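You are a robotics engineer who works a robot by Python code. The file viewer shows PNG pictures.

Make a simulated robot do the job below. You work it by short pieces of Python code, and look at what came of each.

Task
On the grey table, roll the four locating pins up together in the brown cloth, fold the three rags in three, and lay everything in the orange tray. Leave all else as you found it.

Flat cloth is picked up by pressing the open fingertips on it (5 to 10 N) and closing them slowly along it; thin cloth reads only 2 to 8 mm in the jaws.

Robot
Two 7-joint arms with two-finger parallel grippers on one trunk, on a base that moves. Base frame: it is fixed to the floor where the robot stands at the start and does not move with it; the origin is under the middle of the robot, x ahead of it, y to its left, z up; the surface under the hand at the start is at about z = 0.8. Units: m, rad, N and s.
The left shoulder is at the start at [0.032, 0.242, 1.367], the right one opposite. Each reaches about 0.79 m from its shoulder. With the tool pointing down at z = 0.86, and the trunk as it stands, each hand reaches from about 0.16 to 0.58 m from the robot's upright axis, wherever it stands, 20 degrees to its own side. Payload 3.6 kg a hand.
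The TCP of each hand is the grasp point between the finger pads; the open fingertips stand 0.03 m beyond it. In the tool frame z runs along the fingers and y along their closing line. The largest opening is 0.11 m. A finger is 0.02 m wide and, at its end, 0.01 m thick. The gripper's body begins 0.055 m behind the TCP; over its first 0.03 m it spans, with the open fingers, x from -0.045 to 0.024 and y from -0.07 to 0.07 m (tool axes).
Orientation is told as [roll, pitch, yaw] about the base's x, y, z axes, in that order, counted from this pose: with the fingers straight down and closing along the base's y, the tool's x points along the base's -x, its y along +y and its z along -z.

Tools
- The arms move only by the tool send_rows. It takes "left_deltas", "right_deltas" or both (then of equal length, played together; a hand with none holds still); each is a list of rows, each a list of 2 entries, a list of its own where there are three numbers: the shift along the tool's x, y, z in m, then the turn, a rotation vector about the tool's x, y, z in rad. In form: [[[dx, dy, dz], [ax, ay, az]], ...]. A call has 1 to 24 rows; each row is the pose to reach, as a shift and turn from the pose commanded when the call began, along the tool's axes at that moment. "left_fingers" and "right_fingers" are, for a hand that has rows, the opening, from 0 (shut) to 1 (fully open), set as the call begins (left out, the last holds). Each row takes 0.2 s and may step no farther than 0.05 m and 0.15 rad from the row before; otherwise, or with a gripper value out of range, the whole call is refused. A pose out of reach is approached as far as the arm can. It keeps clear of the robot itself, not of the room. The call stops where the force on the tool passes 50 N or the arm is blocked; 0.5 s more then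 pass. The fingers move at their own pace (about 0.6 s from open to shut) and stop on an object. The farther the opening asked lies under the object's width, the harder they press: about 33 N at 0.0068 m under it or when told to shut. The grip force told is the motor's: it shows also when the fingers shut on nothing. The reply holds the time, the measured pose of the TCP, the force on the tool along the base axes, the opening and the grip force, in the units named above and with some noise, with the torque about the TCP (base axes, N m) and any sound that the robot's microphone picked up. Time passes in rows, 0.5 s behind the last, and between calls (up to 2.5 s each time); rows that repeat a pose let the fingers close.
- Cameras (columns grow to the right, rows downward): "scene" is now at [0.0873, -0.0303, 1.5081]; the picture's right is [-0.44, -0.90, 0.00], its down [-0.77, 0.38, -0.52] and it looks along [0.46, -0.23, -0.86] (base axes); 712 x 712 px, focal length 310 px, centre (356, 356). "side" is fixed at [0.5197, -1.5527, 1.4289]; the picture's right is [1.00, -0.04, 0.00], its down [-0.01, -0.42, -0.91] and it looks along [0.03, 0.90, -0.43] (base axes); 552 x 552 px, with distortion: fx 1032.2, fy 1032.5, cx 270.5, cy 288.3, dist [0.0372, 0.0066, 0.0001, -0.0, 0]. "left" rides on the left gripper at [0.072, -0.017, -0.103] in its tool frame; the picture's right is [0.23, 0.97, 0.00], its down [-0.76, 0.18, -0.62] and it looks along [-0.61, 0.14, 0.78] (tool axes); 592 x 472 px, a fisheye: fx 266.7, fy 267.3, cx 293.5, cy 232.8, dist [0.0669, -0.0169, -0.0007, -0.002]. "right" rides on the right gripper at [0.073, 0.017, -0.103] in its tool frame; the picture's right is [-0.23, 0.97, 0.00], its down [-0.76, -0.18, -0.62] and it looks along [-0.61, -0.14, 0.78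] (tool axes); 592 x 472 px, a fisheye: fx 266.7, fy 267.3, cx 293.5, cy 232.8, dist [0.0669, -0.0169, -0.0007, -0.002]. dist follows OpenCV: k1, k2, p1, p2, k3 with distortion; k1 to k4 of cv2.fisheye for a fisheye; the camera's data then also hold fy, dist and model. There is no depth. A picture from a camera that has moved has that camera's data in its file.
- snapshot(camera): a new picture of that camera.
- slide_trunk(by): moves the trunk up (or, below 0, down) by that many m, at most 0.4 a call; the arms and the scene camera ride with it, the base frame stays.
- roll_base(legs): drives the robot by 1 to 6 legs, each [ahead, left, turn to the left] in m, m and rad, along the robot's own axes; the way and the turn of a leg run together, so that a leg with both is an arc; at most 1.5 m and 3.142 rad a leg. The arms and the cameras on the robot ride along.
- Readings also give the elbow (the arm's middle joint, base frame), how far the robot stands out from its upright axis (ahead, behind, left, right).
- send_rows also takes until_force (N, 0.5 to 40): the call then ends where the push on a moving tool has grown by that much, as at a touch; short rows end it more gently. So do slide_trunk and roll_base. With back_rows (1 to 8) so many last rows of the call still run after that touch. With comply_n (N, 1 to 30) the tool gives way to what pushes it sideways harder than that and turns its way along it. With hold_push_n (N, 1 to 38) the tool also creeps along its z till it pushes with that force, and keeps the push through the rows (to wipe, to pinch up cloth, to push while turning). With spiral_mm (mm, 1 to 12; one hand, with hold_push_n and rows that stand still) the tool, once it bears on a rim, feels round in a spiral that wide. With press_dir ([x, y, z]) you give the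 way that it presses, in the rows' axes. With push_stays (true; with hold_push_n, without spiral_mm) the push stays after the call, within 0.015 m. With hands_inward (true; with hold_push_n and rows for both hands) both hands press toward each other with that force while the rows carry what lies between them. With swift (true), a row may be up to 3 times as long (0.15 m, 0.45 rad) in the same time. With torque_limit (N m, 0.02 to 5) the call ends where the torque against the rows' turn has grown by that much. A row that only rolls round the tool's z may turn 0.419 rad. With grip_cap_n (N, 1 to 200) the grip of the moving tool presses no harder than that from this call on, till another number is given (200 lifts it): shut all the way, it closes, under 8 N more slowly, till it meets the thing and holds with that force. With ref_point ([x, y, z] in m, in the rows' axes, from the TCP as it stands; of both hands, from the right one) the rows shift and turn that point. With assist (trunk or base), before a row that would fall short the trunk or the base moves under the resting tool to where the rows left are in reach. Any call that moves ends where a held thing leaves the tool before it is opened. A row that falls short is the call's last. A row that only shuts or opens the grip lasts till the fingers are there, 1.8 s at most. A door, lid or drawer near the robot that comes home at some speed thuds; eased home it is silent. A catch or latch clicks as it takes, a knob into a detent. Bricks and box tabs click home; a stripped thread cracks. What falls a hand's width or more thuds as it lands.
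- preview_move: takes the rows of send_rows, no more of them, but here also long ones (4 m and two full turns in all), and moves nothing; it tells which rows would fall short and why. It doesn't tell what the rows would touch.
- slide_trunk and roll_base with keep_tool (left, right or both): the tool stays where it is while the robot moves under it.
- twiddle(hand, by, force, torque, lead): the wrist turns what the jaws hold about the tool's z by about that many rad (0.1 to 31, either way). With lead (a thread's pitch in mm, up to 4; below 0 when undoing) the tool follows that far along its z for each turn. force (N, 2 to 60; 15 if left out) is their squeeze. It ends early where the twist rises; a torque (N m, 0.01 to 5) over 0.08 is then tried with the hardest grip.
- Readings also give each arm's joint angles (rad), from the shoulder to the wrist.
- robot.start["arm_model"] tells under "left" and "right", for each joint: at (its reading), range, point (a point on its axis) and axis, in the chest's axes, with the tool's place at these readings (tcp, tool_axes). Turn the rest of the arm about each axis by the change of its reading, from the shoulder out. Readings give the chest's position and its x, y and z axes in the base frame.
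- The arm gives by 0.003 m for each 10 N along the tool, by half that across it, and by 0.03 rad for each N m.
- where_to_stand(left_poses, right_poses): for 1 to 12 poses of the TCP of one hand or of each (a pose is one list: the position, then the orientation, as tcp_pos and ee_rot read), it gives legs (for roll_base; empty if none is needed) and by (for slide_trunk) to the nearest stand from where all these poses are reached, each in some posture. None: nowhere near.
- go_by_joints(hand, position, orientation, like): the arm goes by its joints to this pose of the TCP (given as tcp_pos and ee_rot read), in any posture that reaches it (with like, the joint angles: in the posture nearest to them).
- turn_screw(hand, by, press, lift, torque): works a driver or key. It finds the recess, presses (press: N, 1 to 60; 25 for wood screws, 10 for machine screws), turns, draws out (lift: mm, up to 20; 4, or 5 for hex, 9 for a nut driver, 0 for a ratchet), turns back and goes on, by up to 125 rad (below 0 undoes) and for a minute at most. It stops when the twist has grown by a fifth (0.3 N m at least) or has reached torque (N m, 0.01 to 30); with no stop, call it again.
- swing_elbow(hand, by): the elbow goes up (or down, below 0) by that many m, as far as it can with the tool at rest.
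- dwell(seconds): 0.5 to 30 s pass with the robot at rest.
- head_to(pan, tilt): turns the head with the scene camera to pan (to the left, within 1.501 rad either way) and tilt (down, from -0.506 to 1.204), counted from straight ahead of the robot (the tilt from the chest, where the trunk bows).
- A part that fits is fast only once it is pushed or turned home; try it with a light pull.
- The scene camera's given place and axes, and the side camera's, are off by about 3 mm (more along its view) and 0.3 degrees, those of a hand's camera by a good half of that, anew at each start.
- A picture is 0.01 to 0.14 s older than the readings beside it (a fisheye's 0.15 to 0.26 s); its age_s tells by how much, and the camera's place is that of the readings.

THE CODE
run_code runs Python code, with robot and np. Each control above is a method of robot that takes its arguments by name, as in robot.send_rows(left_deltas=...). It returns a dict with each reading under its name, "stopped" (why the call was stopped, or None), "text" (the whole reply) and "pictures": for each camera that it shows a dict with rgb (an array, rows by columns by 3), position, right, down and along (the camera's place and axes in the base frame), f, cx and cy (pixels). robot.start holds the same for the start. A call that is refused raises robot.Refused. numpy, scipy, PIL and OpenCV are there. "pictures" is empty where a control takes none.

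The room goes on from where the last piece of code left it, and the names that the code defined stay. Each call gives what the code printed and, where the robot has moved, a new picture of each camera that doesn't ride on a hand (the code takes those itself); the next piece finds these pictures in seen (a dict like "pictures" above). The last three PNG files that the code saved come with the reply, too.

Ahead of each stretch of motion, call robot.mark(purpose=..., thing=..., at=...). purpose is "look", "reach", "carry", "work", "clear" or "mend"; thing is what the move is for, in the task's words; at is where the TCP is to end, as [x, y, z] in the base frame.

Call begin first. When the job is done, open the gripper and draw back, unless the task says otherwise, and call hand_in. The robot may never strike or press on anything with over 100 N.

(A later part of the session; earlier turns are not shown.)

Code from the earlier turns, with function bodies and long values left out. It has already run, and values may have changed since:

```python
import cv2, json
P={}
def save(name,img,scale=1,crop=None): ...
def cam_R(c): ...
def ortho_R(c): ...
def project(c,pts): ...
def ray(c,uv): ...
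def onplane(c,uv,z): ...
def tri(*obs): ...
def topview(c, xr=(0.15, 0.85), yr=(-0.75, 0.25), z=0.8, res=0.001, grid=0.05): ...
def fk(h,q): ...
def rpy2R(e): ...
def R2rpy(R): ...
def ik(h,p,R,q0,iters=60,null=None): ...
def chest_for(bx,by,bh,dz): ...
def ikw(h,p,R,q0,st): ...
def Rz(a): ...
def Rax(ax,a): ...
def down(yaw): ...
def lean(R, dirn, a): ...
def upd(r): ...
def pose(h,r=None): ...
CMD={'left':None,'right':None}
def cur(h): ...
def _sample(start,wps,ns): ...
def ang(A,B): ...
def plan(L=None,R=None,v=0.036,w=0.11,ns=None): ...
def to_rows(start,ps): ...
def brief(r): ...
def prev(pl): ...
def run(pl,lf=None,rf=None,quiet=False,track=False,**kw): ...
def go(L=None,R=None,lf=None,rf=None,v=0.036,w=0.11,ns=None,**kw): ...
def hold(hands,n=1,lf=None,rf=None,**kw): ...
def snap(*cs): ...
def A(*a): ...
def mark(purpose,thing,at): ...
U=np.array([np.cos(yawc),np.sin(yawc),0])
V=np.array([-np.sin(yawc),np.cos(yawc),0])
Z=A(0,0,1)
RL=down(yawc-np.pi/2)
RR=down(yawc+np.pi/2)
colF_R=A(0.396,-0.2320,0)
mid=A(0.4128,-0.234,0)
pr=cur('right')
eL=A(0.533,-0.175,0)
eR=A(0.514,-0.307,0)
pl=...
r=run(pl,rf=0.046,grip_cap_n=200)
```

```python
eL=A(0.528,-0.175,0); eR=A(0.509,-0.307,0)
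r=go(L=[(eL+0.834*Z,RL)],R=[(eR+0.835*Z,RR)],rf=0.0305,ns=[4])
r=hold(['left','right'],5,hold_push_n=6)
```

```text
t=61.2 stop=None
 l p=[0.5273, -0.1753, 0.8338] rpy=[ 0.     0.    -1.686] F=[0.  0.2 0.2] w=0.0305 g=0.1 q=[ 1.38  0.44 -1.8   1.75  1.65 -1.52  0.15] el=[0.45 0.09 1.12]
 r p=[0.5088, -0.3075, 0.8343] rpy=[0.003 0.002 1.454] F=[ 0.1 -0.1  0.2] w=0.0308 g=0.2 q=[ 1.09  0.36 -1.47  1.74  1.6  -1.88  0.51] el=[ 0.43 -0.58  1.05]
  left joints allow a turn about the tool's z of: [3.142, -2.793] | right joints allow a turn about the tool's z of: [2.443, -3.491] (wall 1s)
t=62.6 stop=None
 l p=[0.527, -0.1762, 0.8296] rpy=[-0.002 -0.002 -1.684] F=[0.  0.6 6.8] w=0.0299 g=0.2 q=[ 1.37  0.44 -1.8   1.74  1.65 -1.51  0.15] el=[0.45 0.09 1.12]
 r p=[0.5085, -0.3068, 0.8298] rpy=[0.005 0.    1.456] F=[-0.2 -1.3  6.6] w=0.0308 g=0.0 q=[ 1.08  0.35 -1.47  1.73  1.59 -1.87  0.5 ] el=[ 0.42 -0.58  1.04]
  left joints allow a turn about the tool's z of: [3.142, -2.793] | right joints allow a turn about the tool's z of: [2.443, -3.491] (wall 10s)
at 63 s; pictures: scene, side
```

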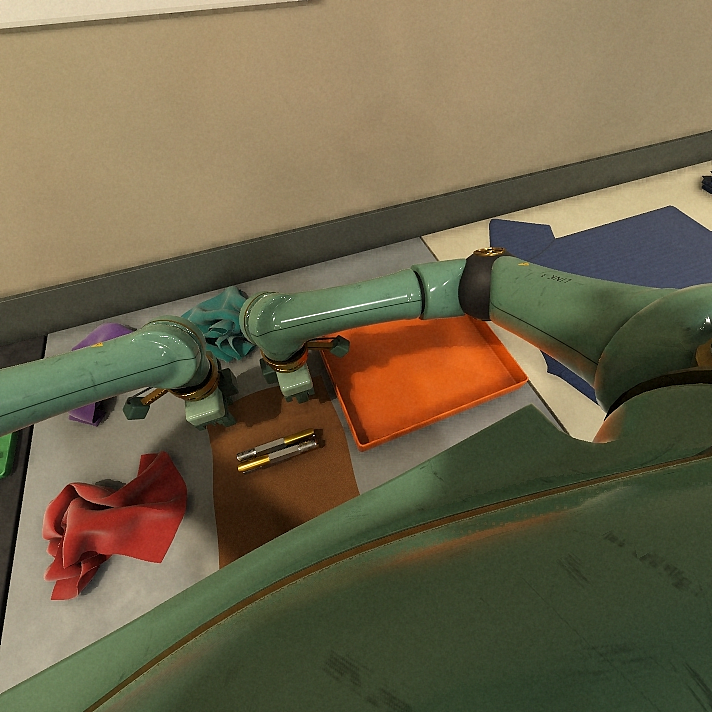

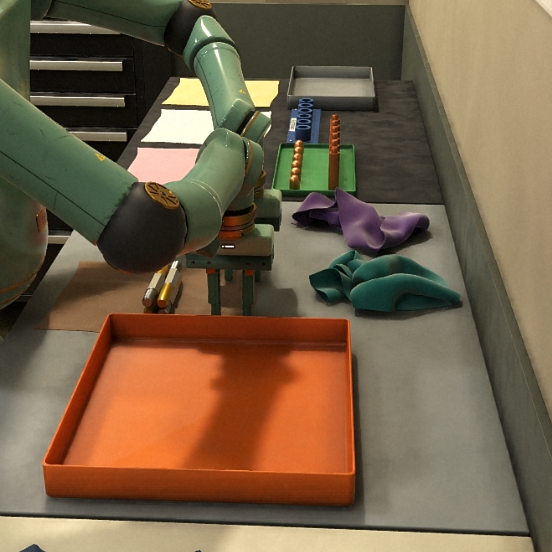

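```python
mark('work','brown cloth',(0.493,-0.305,0.83))
def rel(h,ds):
    p,R=cur(h); return [(p+np.array(d),R) for d in ds]
ds=[-U*d for d in (0.005,0.009,0.012,0.015,0.016,0.016,0.016,0.016)]
r=run({'left':rel('left',ds),'right':rel('right',ds)},lf=0,rf=0,hold_push_n=6,grip_cap_n=7.5)
snap('left','right')
save('b.png',np.hstack([P['left']['rgb'][:300,100:500],P['right']['rgb'][:300,100:500]]),2)
```

```text
t=64.4 stop=None
 l p=[0.5113, -0.174, 0.8295] rpy=[ 0.003 -0.002 -1.684] F=[0.9 0.  5.8] w=0.0055 g=19.8 q=[ 1.37  0.46 -1.82  1.81  1.61 -1.51  0.21] el=[0.45 0.09 1.11]
 r p=[0.4927, -0.305, 0.8298] rpy=[ 0.    -0.007  1.455] F=[-0.3  0.3  5.5] w=0.0063 g=13.9 q=[ 1.07  0.36 -1.49  1.79  1.57 -1.88  0.55] el=[ 0.42 -0.59  1.04]
  left joints allow a turn about the tool's z of: [3.142, -2.793] | right joints allow a turn about the tool's z of: [2.443, -3.491] (wall 14s)
at 64 s; pictures: scene, side, b.png
```

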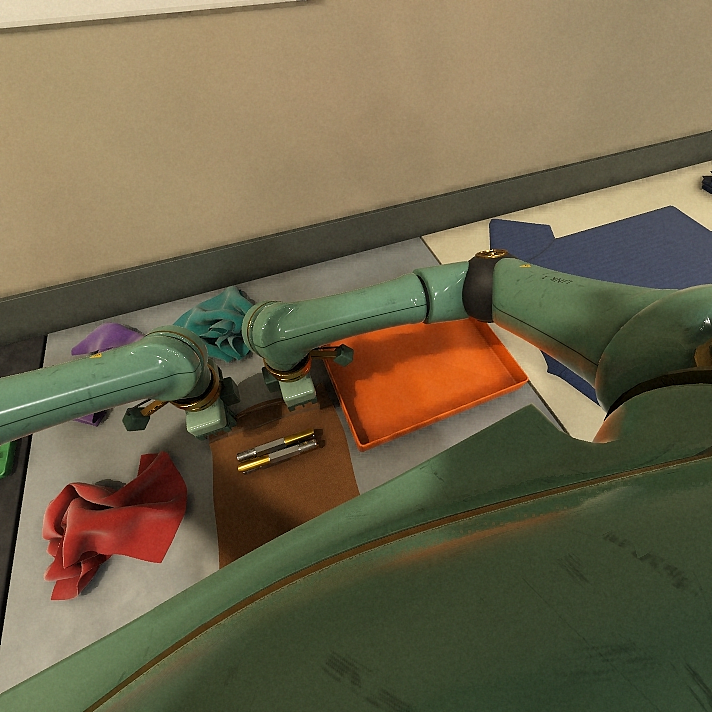

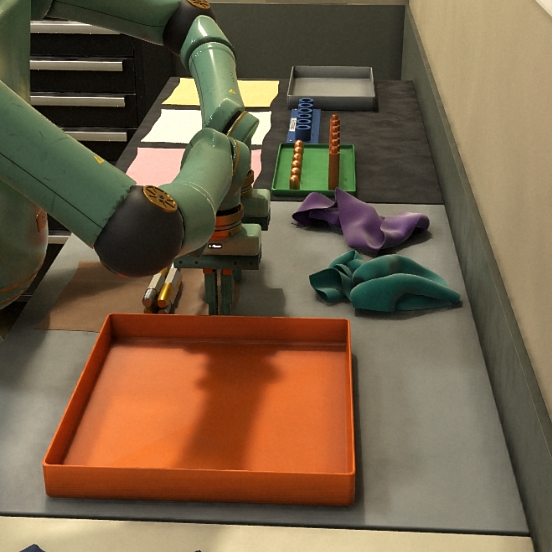

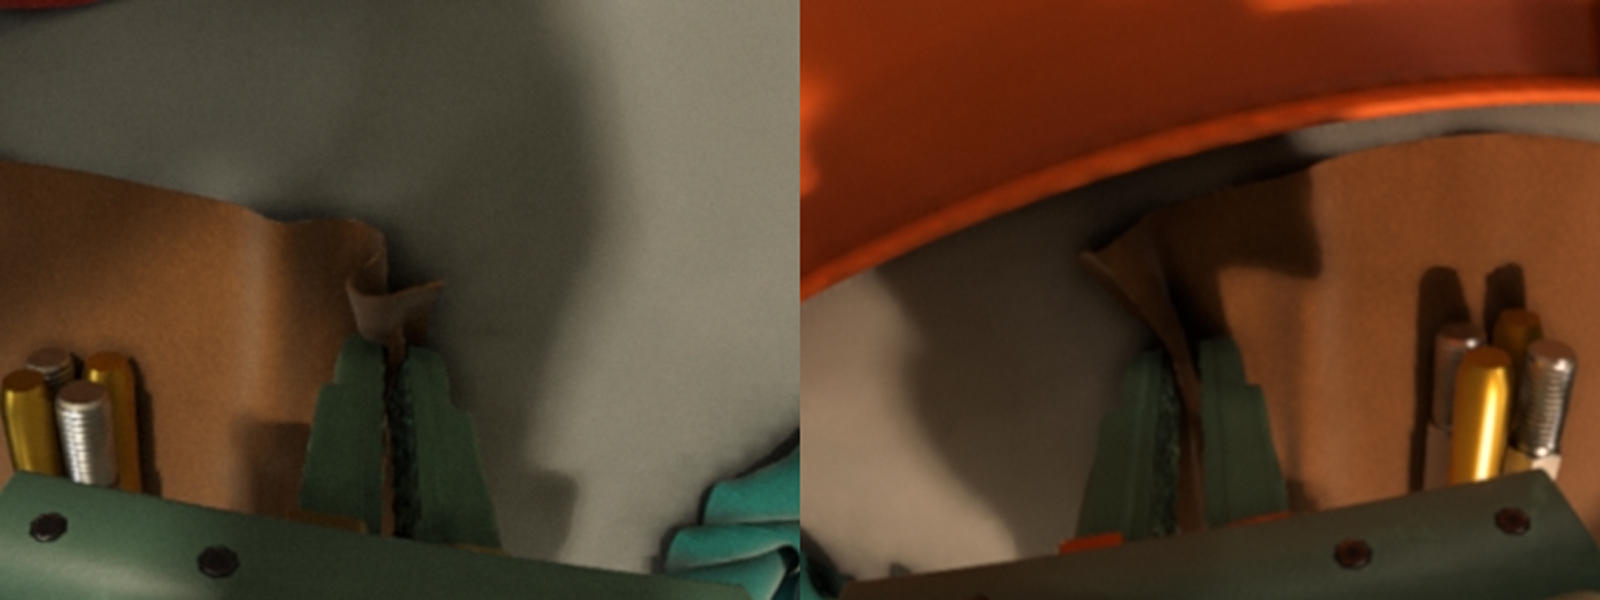

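```python
BC={'left':A(0.4157,-0.2345,0.8005),'right':A(0.4125,-0.2345,0.801)}
RH={'left':RL,'right':RR}
vv={h:float((cur(h)[0]-BC[h])@V) for h in BC}; print(vv)
def tip(h,u,z,a,v=None,d=0.03):
    R=lean(RH[h],-U,np.radians(a)); v=vv[h] if v is None else v
    return (BC[h]+u*U+v*V+z*Z-d*R[:,2],R)
def both(wps,**kw): return dict(L=[tip('left',*w,**kw) for w in wps],R=[tip('right',*w,**kw) for w in wps])
r=go(**both([(0.070,0.03,0)]),lf=0,rf=0,grip_cap_n=200,ns=[4])
r=upd(robot.roll_base(legs=[[-0.11,0.08,-0.11]],keep_tool='both')); CMD['left']=CMD['right']=None
print(brief(r)); print(r['robot x, y, heading'],r['chest position'])
pl=plan(**both([(0.05,0.058,12),(0.02,0.066,28),(-0.005,0.057,40),(-0.018,0.043,48)])); prev(pl)
snap('left','right')
save('b.png',np.hstack([P['left']['rgb'][:300,100:500],P['right']['rgb'][:300,100:500]]),2)
```

```text
{'left': 0.07107016786144431, 'right': -0.060831647884980376}
t=65.7 stop=None
 l p=[0.4929, -0.1718, 0.8584] rpy=[-0.005  0.    -1.683] F=[ 0.1  0.  -0.2] w=0.0054 g=20.1 q=[ 1.43  0.49 -1.82  1.93  1.67 -1.56  0.3 ] el=[0.45 0.1  1.13]
 r p=[0.4746, -0.3034, 0.8587] rpy=[0.002 0.004 1.456] F=[0.1 0.3 0. ] w=0.0063 g=13.1 q=[ 1.13  0.37 -1.51  1.9   1.67 -1.95  0.69] el=[ 0.43 -0.59  1.06]
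  left joints allow a turn about the tool's z of: [3.316, -2.618] | right joints allow a turn about the tool's z of: [2.269, -3.665] (wall 10s)
t=69.2 stop=None
 l p=[0.4921, -0.172, 0.858] rpy=[-0.009 -0.002 -1.688] F=[ 0.  -0.5  0. ] w=0.0054 g=20.3 q=[ 1.43  0.29 -1.73  1.44  1.81 -1.56  0.08] el=[0.4  0.09 1.13]
 r p=[0.4736, -0.303, 0.8582] rpy=[0.005 0.003 1.454] F=[-0.1  0.8  0.3] w=0.0063 g=12.9 q=[ 1.18  0.35 -1.38  1.5   1.69 -1.87  0.15] el=[ 0.3  -0.53  1.07]
[0.0082, -0.1721, -0.115] [0.0488, -0.1794, 1.2175]
preview n=9: every row is in reach
at 69 s; pictures: scene, side, b.png
```

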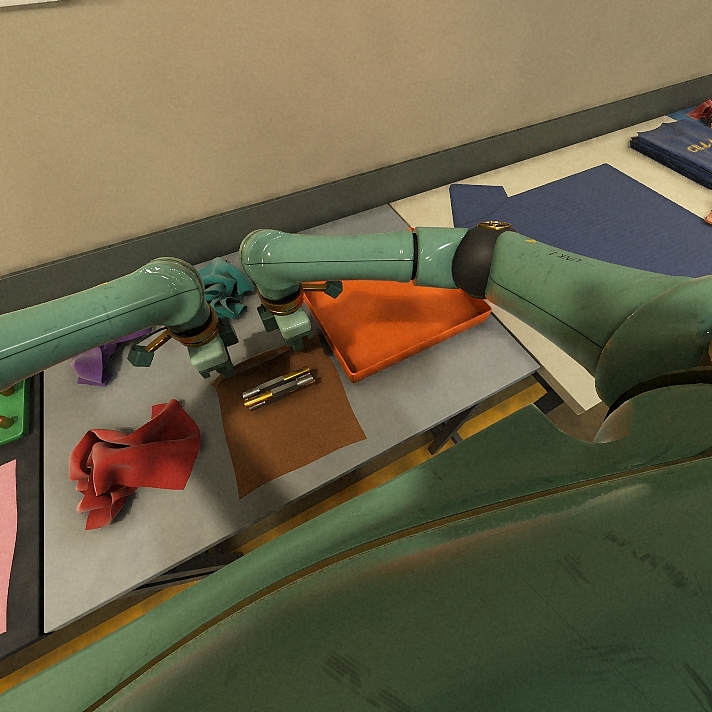

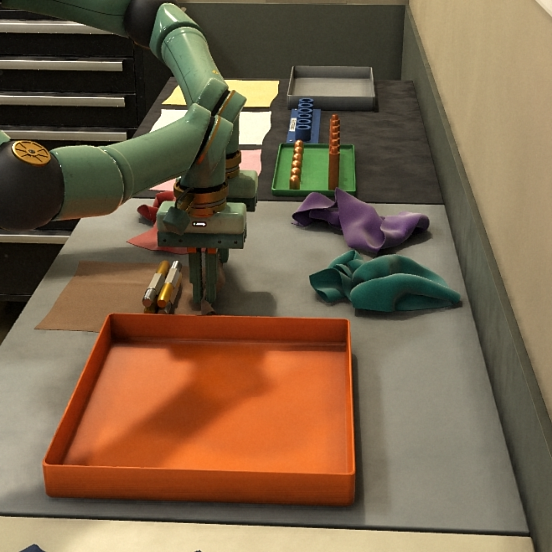

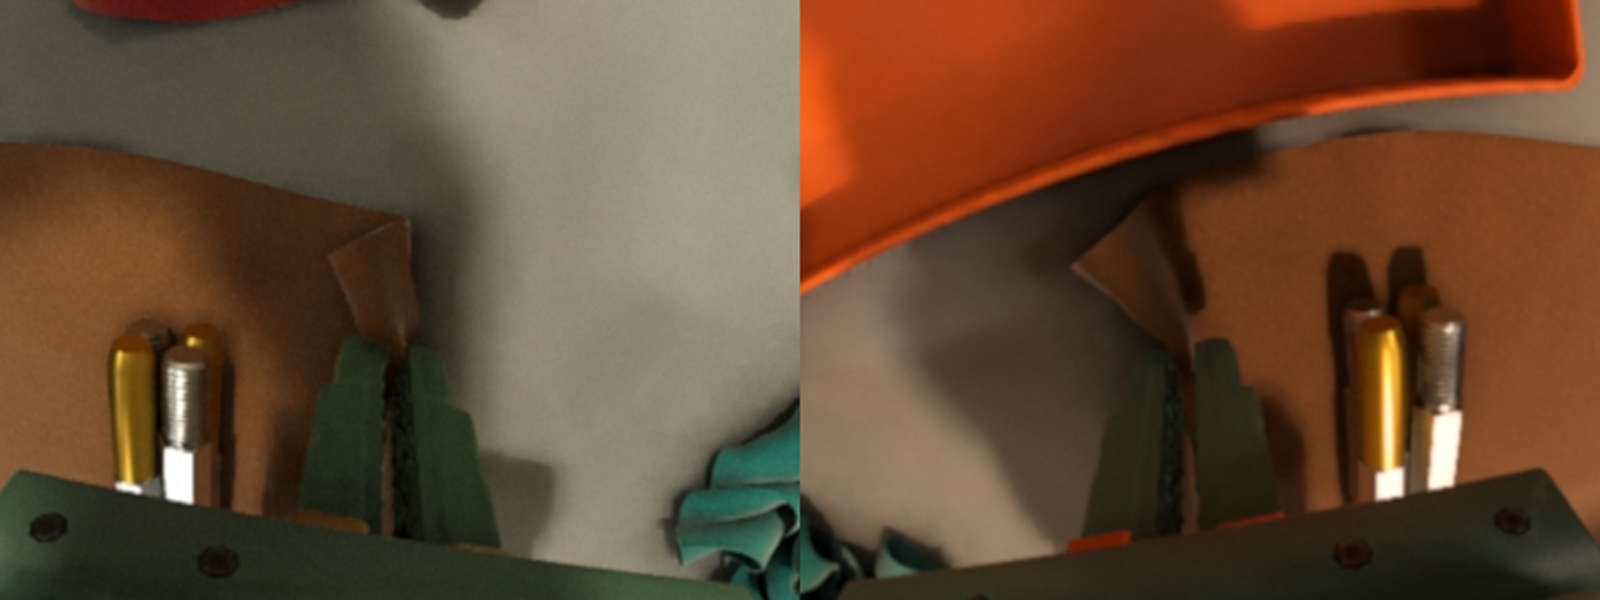

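```python
mark('work','brown cloth',tip('right',-0.018,0.043,48)[0])
pl=plan(**both([(0.05,0.058,12),(0.02,0.066,28),(-0.005,0.058,40),(-0.018,0.045,48)]),ns=[3,3,3,3])
r=run(pl)
snap('left','right','side')
def handpics(name='b.png',sc=2,box=(0,320,80,520)):
    save(name,np.hstack([P['left']['rgb'][box[0]:box[1],box[2]:box[3]],P['right']['rgb'][box[0]:box[1],box[2]:box[3]]]),sc)
handpics(); save('a.png',P['side'],4,(20,200,270,350))
```

```text
t=72.0 stop=None
 l p=[0.3835, -0.1593, 0.8658] rpy=[ 0.838 -0.004 -1.686] F=[ 1.6 -0.9 -1.1] w=0.0019 g=33.0 q=[ 1.31  0.3  -2.1   2.16  0.9  -2.14  1.28] el=[0.38 0.1  1.09]
 r p=[0.3651, -0.29, 0.8668] rpy=[-0.838  0.002  1.454] F=[ 0.9  0.4 -0.2] w=0.0019 g=32.8 q=[ 0.96  0.48 -1.76  2.21  0.67 -2.17  0.92] el=[ 0.24 -0.56  1.02]
  left joints allow a turn about the tool's z of: [4.712, -3.491] | right joints allow a turn about the tool's z of: [3.491, -4.712] (wall 28s)
at 72 s; pictures: scene, side, b.png, a.png
```

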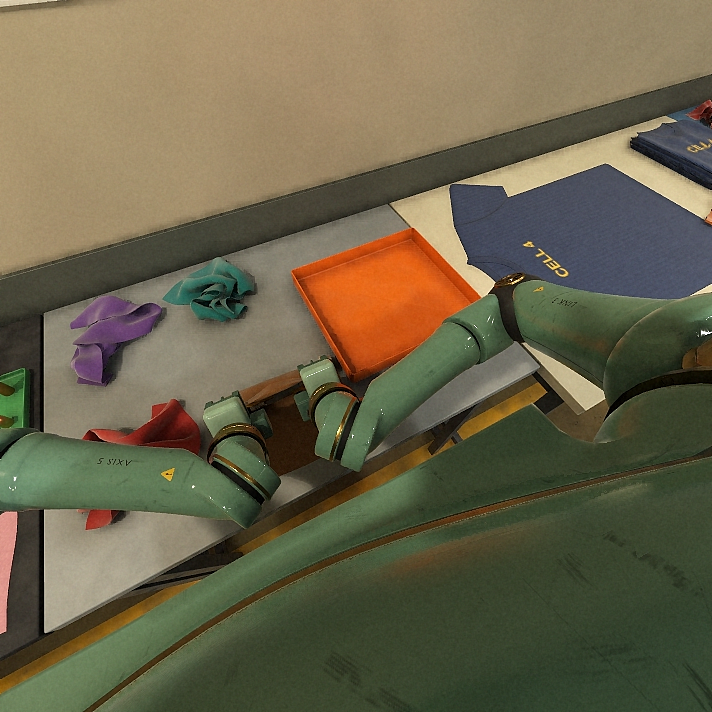

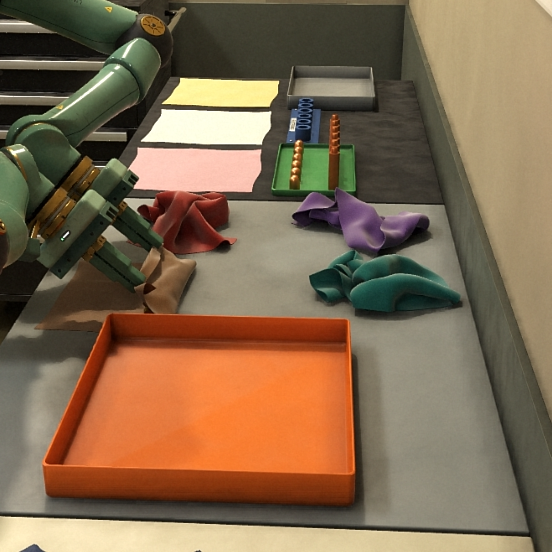

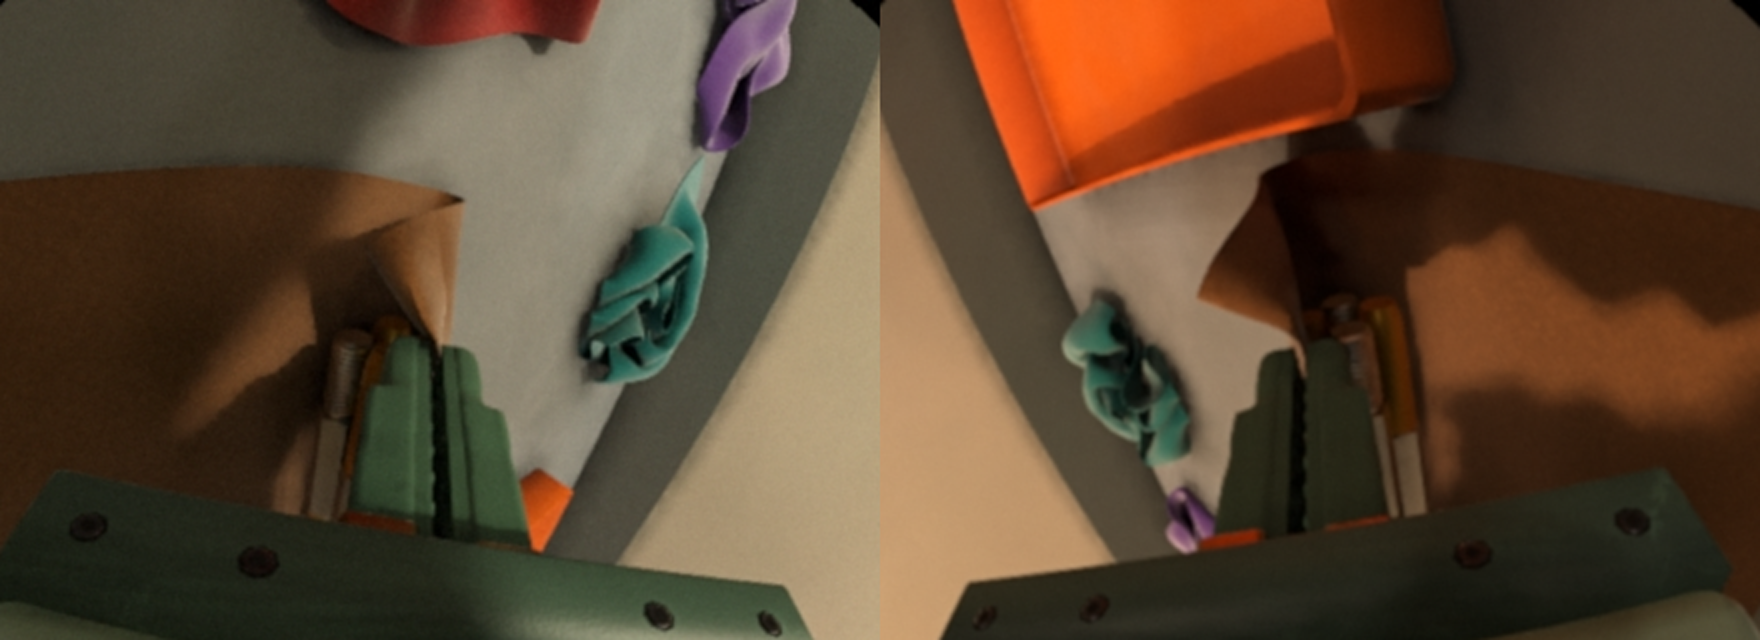

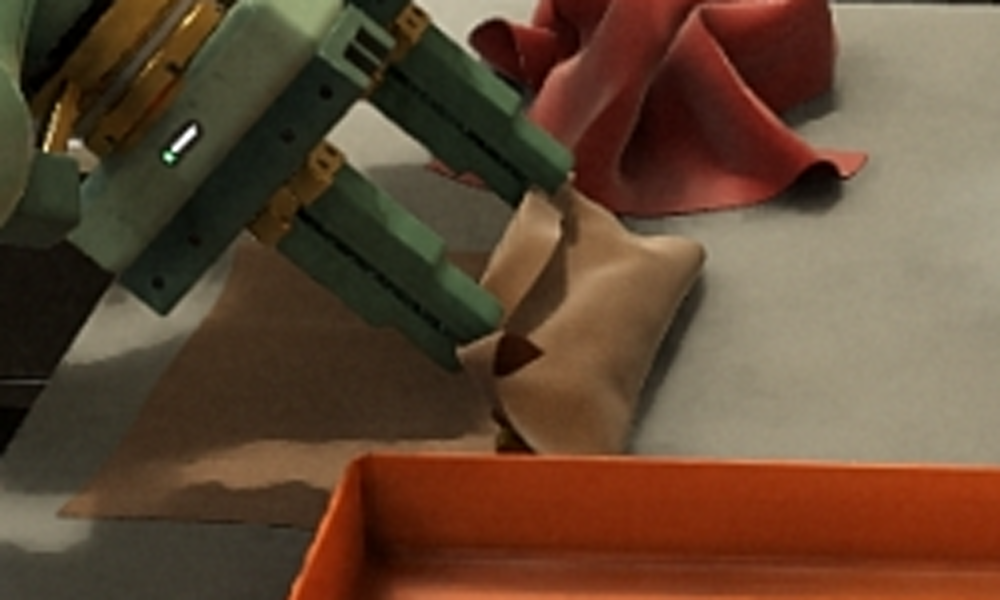

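```python
snap('scene')
def uvz(p,h='right'): d=np.array(p)-BC[h]; return np.round([d@U,d@V,d[2]],4)
p,e=tri((P['side'],(196.3,263.8)),(P['left'],(311.5,100.5))); print(uvz(p),e)
def draw(c,polys,sc,crop,cols=None):
    im=cv2.resize(np.ascontiguousarray(c['rgb'][crop[1]:crop[3],crop[0]:crop[2]]),None,fx=sc,fy=sc,interpolation=cv2.INTER_CUBIC)
    for i,pl_ in enumerate(polys):
        uv=(project(c,pl_)-np.array(crop[:2])+0.5)*sc-0.5
        cv2.polylines(im,[uv.round().astype(np.int32)],False,(cols[i] if cols else (0,255,0)),1)
    return im
def box(h,v,u0=-0.0185,u1=0.0185,z1=0.032): return np.array([BC[h]+u*U+v*V+z*Z for u,z in ((u0,0),(u1,0),(u1,z1),(u0,z1),(u0,0))])
save('a.png',draw(P['side'],[box('right',v) for v in (-0.065,0,0.065)],6,(90,220,230,330)))
save('b.png',draw(P['scene'],[box('right',v) for v in (-0.065,0,0.065)],6,(190,330,360,480)))
save('c.png',np.hstack([draw(P['left'],[box('left',v) for v in (0.065,)],4,(180,50,380,280)),draw(P['right'],[box('right',v) for v in (-0.065,)],4,(200,50,400,280))]))
```

```text
[0.035 0.11  0.004] [0.0024, 0.0024]
at 72 s; pictures: a.png, b.png, c.png
```

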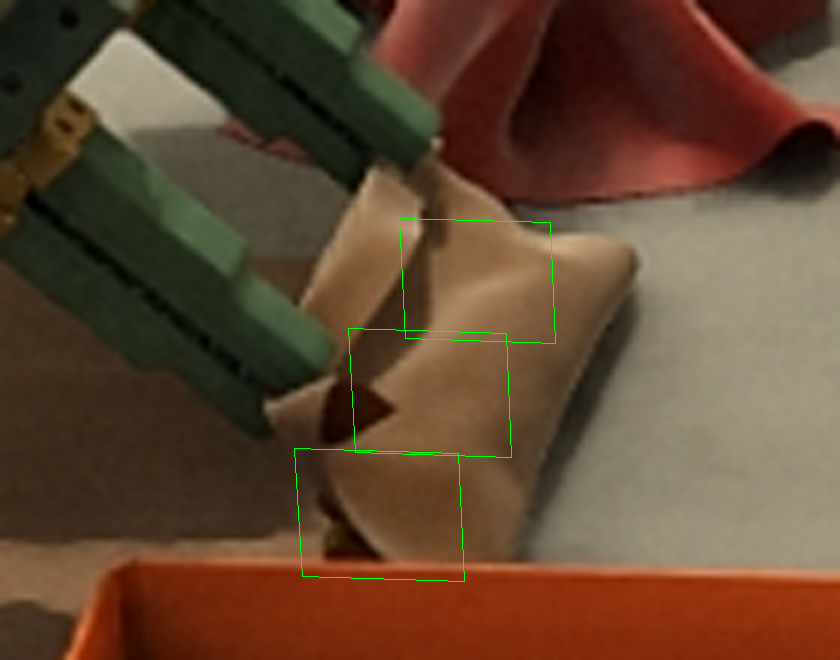

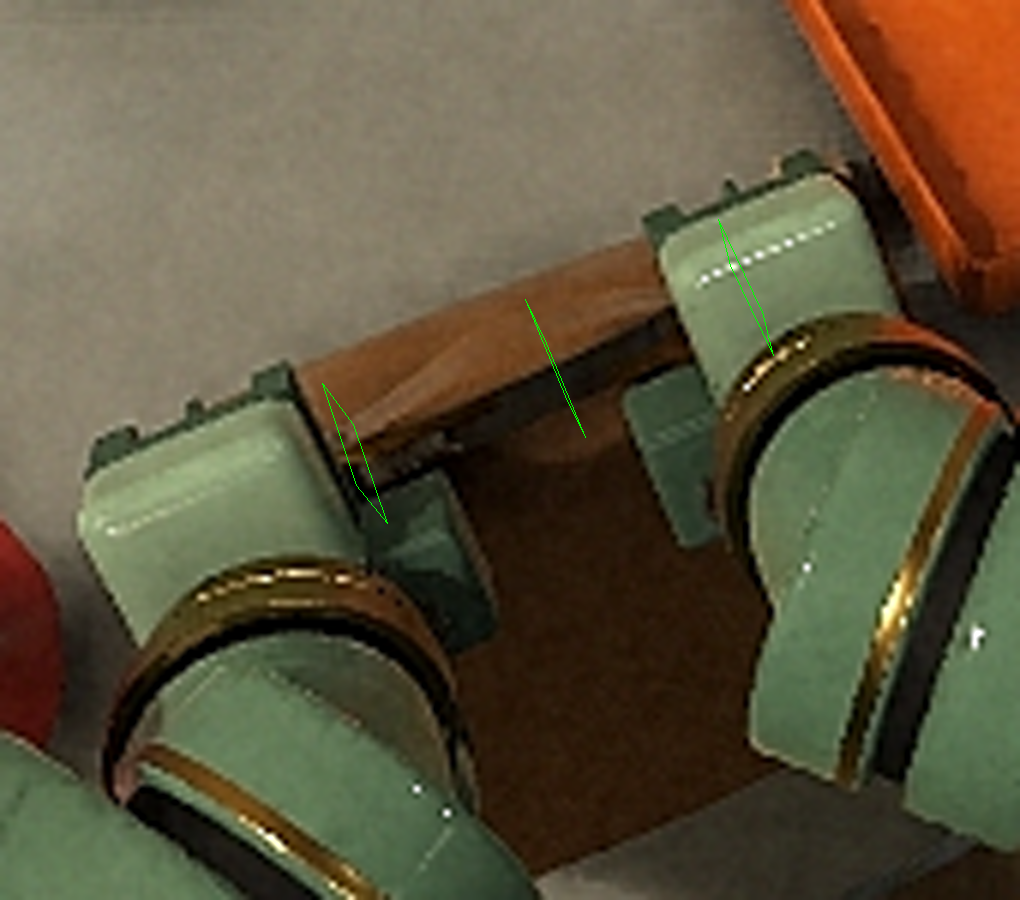

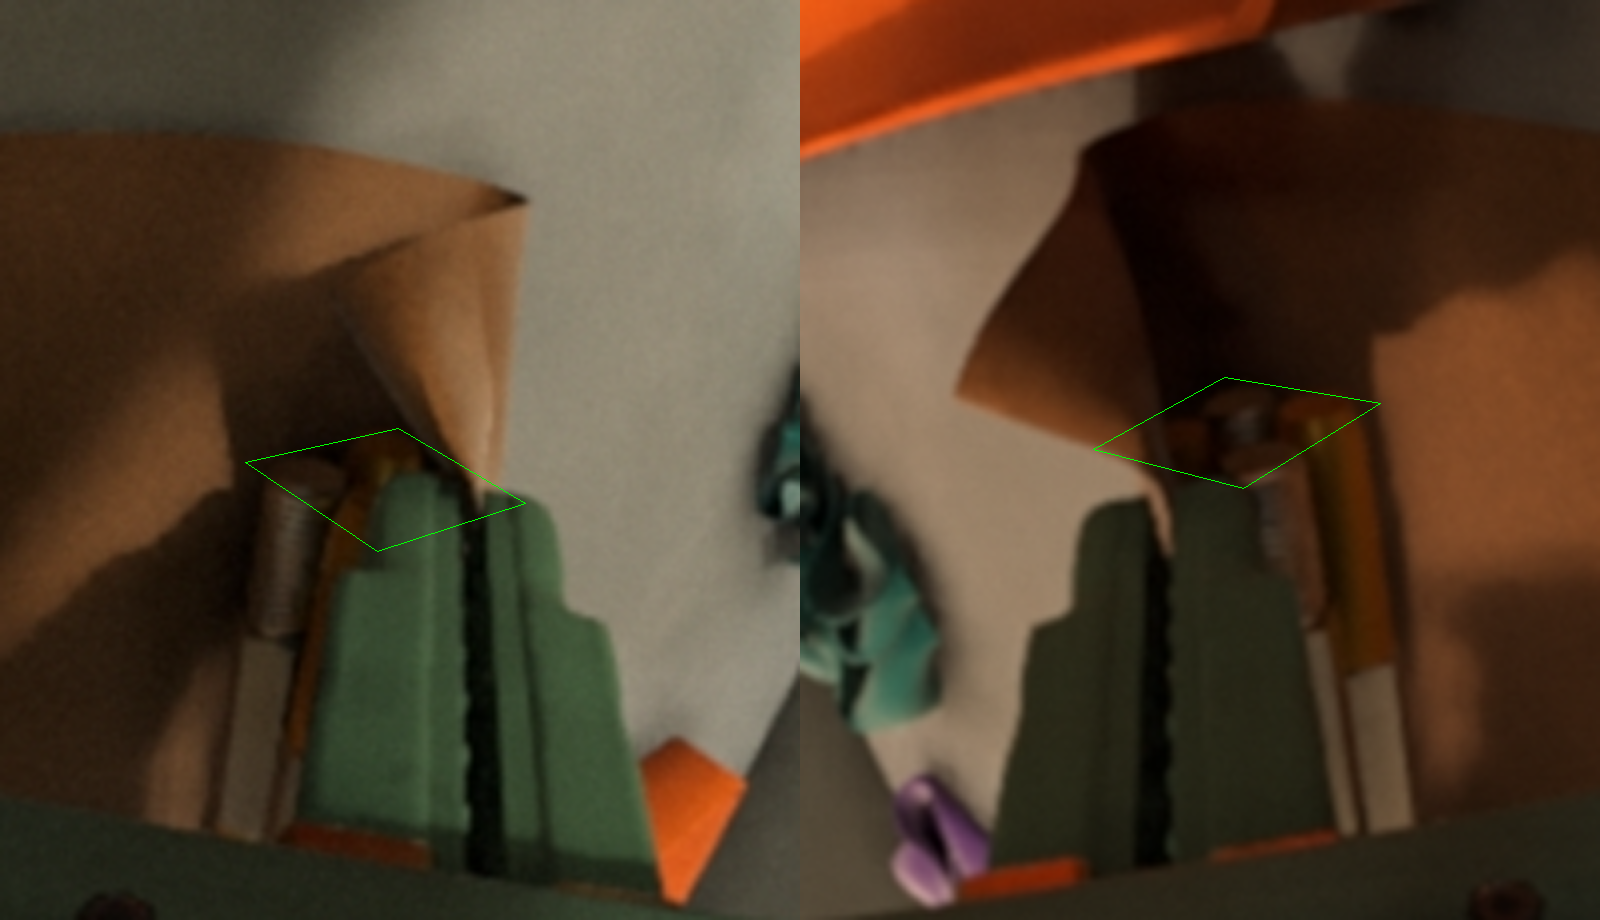

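```python
r=go(**both([(-0.027,0.038,48),(-0.030,0.028,48)]),ns=[2,2])
snap('left','right','side'); a1=draw(P['side'],[box('right',v) for v in (-0.065,0,0.065)],5,(90,220,230,330))
r=go(**both([(-0.030,0.028,48),(-0.055,0.035,45),(-0.05,0.065,20)]),ns=[2,3,4],lf=0.016,rf=0.016)
snap('left','right','side','scene'); a2=draw(P['side'],[box('right',v) for v in (-0.065,0,0.065)],5,(90,220,230,330))
save('a.png',np.hstack([a1,a2])); handpics()
```

```text
t=73.0 stop=None
 l p=[0.3718, -0.158, 0.8486] rpy=[ 0.838 -0.004 -1.684] F=[ 1.8 -1.3 -0.9] w=0.0019 g=33.6 q=[ 1.26  0.28 -2.12  2.14  0.86 -2.16  1.3 ] el=[0.37 0.09 1.07]
 r p=[0.3539, -0.2888, 0.849] rpy=[-0.838  0.002  1.452] F=[ 1.1  0.5 -0.1] w=0.0019 g=33.0 q=[ 0.92  0.47 -1.8   2.18  0.61 -2.15  0.93] el=[ 0.23 -0.56  1.01]
  left joints allow a turn about the tool's z of: [4.712, -3.491] | right joints allow a turn about the tool's z of: [3.491, -4.712] (wall 11s)
t=74.8 stop=None
 l p=[0.3571, -0.1555, 0.8526] rpy=[ 0.815 -0.003 -1.686] F=[ 1.7 -0.8 -0.9] w=0.0159 g=0.1 q=[ 1.25  0.28 -2.12  2.18  0.91 -2.22  1.34] el=[0.37 0.09 1.07]
 r p=[0.3373, -0.2867, 0.853] rpy=[-0.817  0.002  1.454] F=[ 0.7  0.  -0.3] w=0.0159 g=0.1 q=[ 0.88  0.47 -1.78  2.22  0.63 -2.22  0.95] el=[ 0.22 -0.56  1.  ]
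  left hand out of reach, approached as far as the arm can: row 4 (row 4: the arm would meet the robot's body; short by 0.003 m and 0.0 rad) | left joints allow a turn about the tool's z of: [4.712, 0.0] | right joints allow a turn about the tool's z of: [0.0, -4.712] (wall 13s)
at 75 s; pictures: scene, side, a.png, b.png
```

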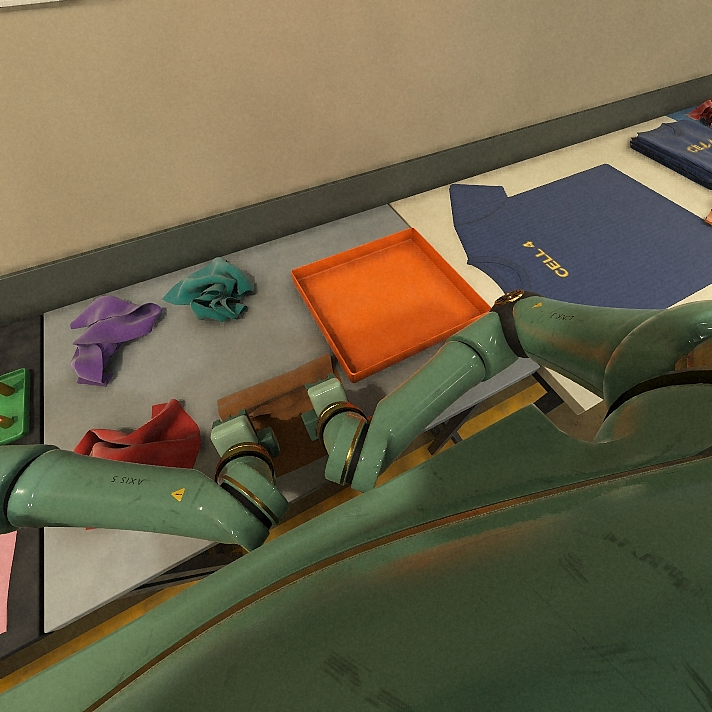

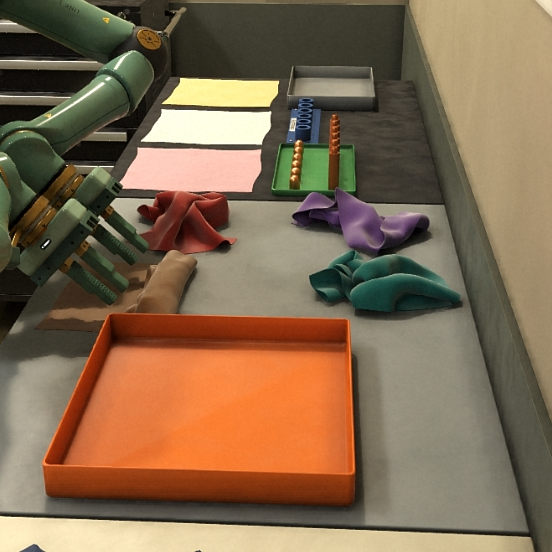

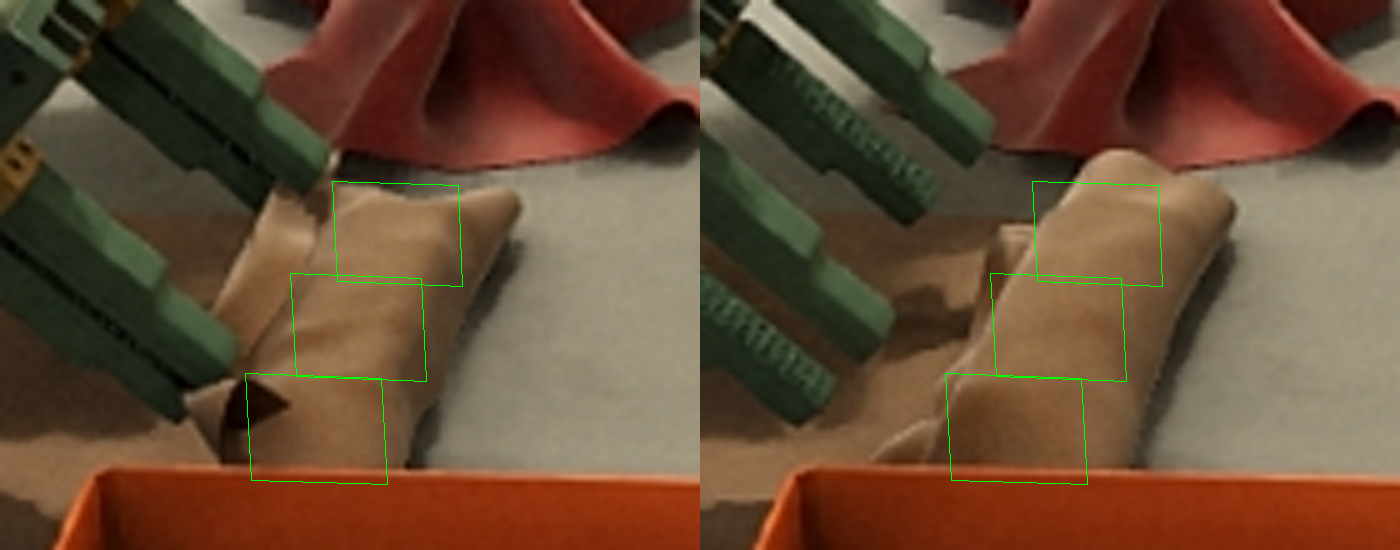

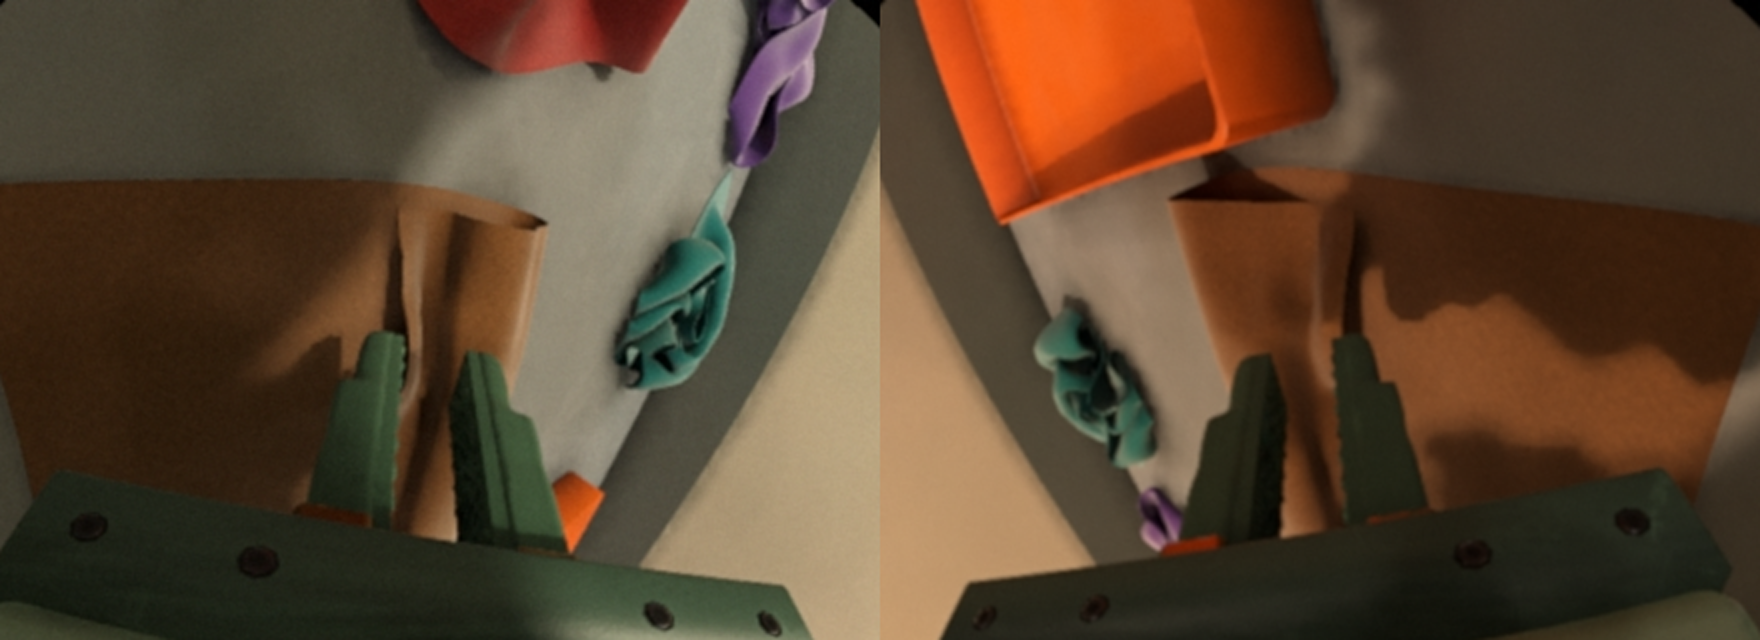

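```python
mark('reach','brown cloth',tip('right',-0.132,0.0,0,v=-0.065)[0])
vv={'left':0.068,'right':-0.064}
pl=plan(**both([(-0.075,0.04,30),(-0.13,0.04,0)]),ns=[3,4]); prev(pl)
```

```text
preview n=8: every row is in reach
at 75 s; pictures: scene, side
```

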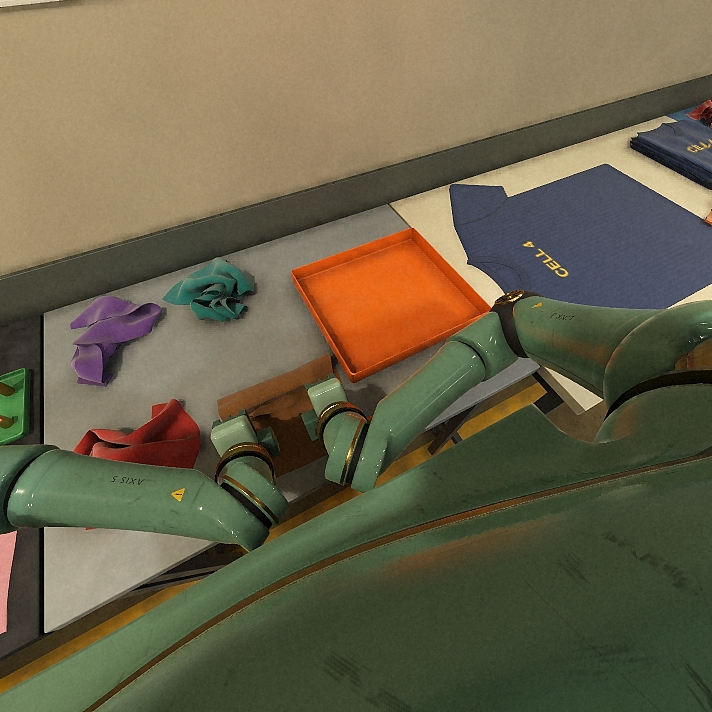

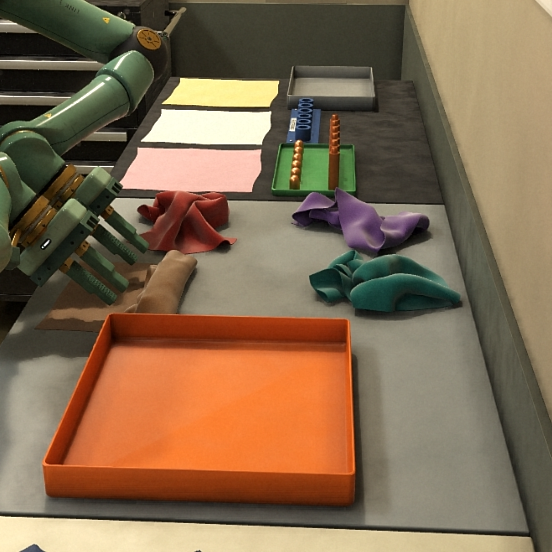

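```python
r=run(pl,lf=0.0305,rf=0.0305)
snap('left','right','side','scene')
save('a.png',np.hstack([topview(P['left'],(0.22,0.48),(-0.24,-0.06),z=0.801,res=0.0003,grid=0.02),topview(P['right'],(0.22,0.48),(-0.40,-0.22),z=0.801,res=0.0003,grid=0.02)]))
handpics(); save('c.png',P['scene'],5,(190,330,390,510))
```

```text
t=78.3 stop=None
 l p=[0.2947, -0.1528, 0.8701] rpy=[ 0.     0.004 -1.681] F=[0.3 0.4 0.1] w=0.0309 g=0.1 q=[ 1.75  0.19 -2.21  2.18  1.57 -1.21  0.82] el=[0.41 0.06 1.22]
 r p=[0.2759, -0.2831, 0.8715] rpy=[-0.001  0.     1.459] F=[-0.1 -0.2  0.2] w=0.0309 g=0.0 q=[ 1.29  0.48 -1.78  2.25  1.61 -1.81  0.82] el=[ 0.29 -0.57  1.1 ]
  left joints allow a turn about the tool's z of: [3.84, -2.094] | right joints allow a turn about the tool's z of: [2.094, -3.84] (wall 4s)
at 78 s; pictures: scene, side, a.png, b.png, c.png
```

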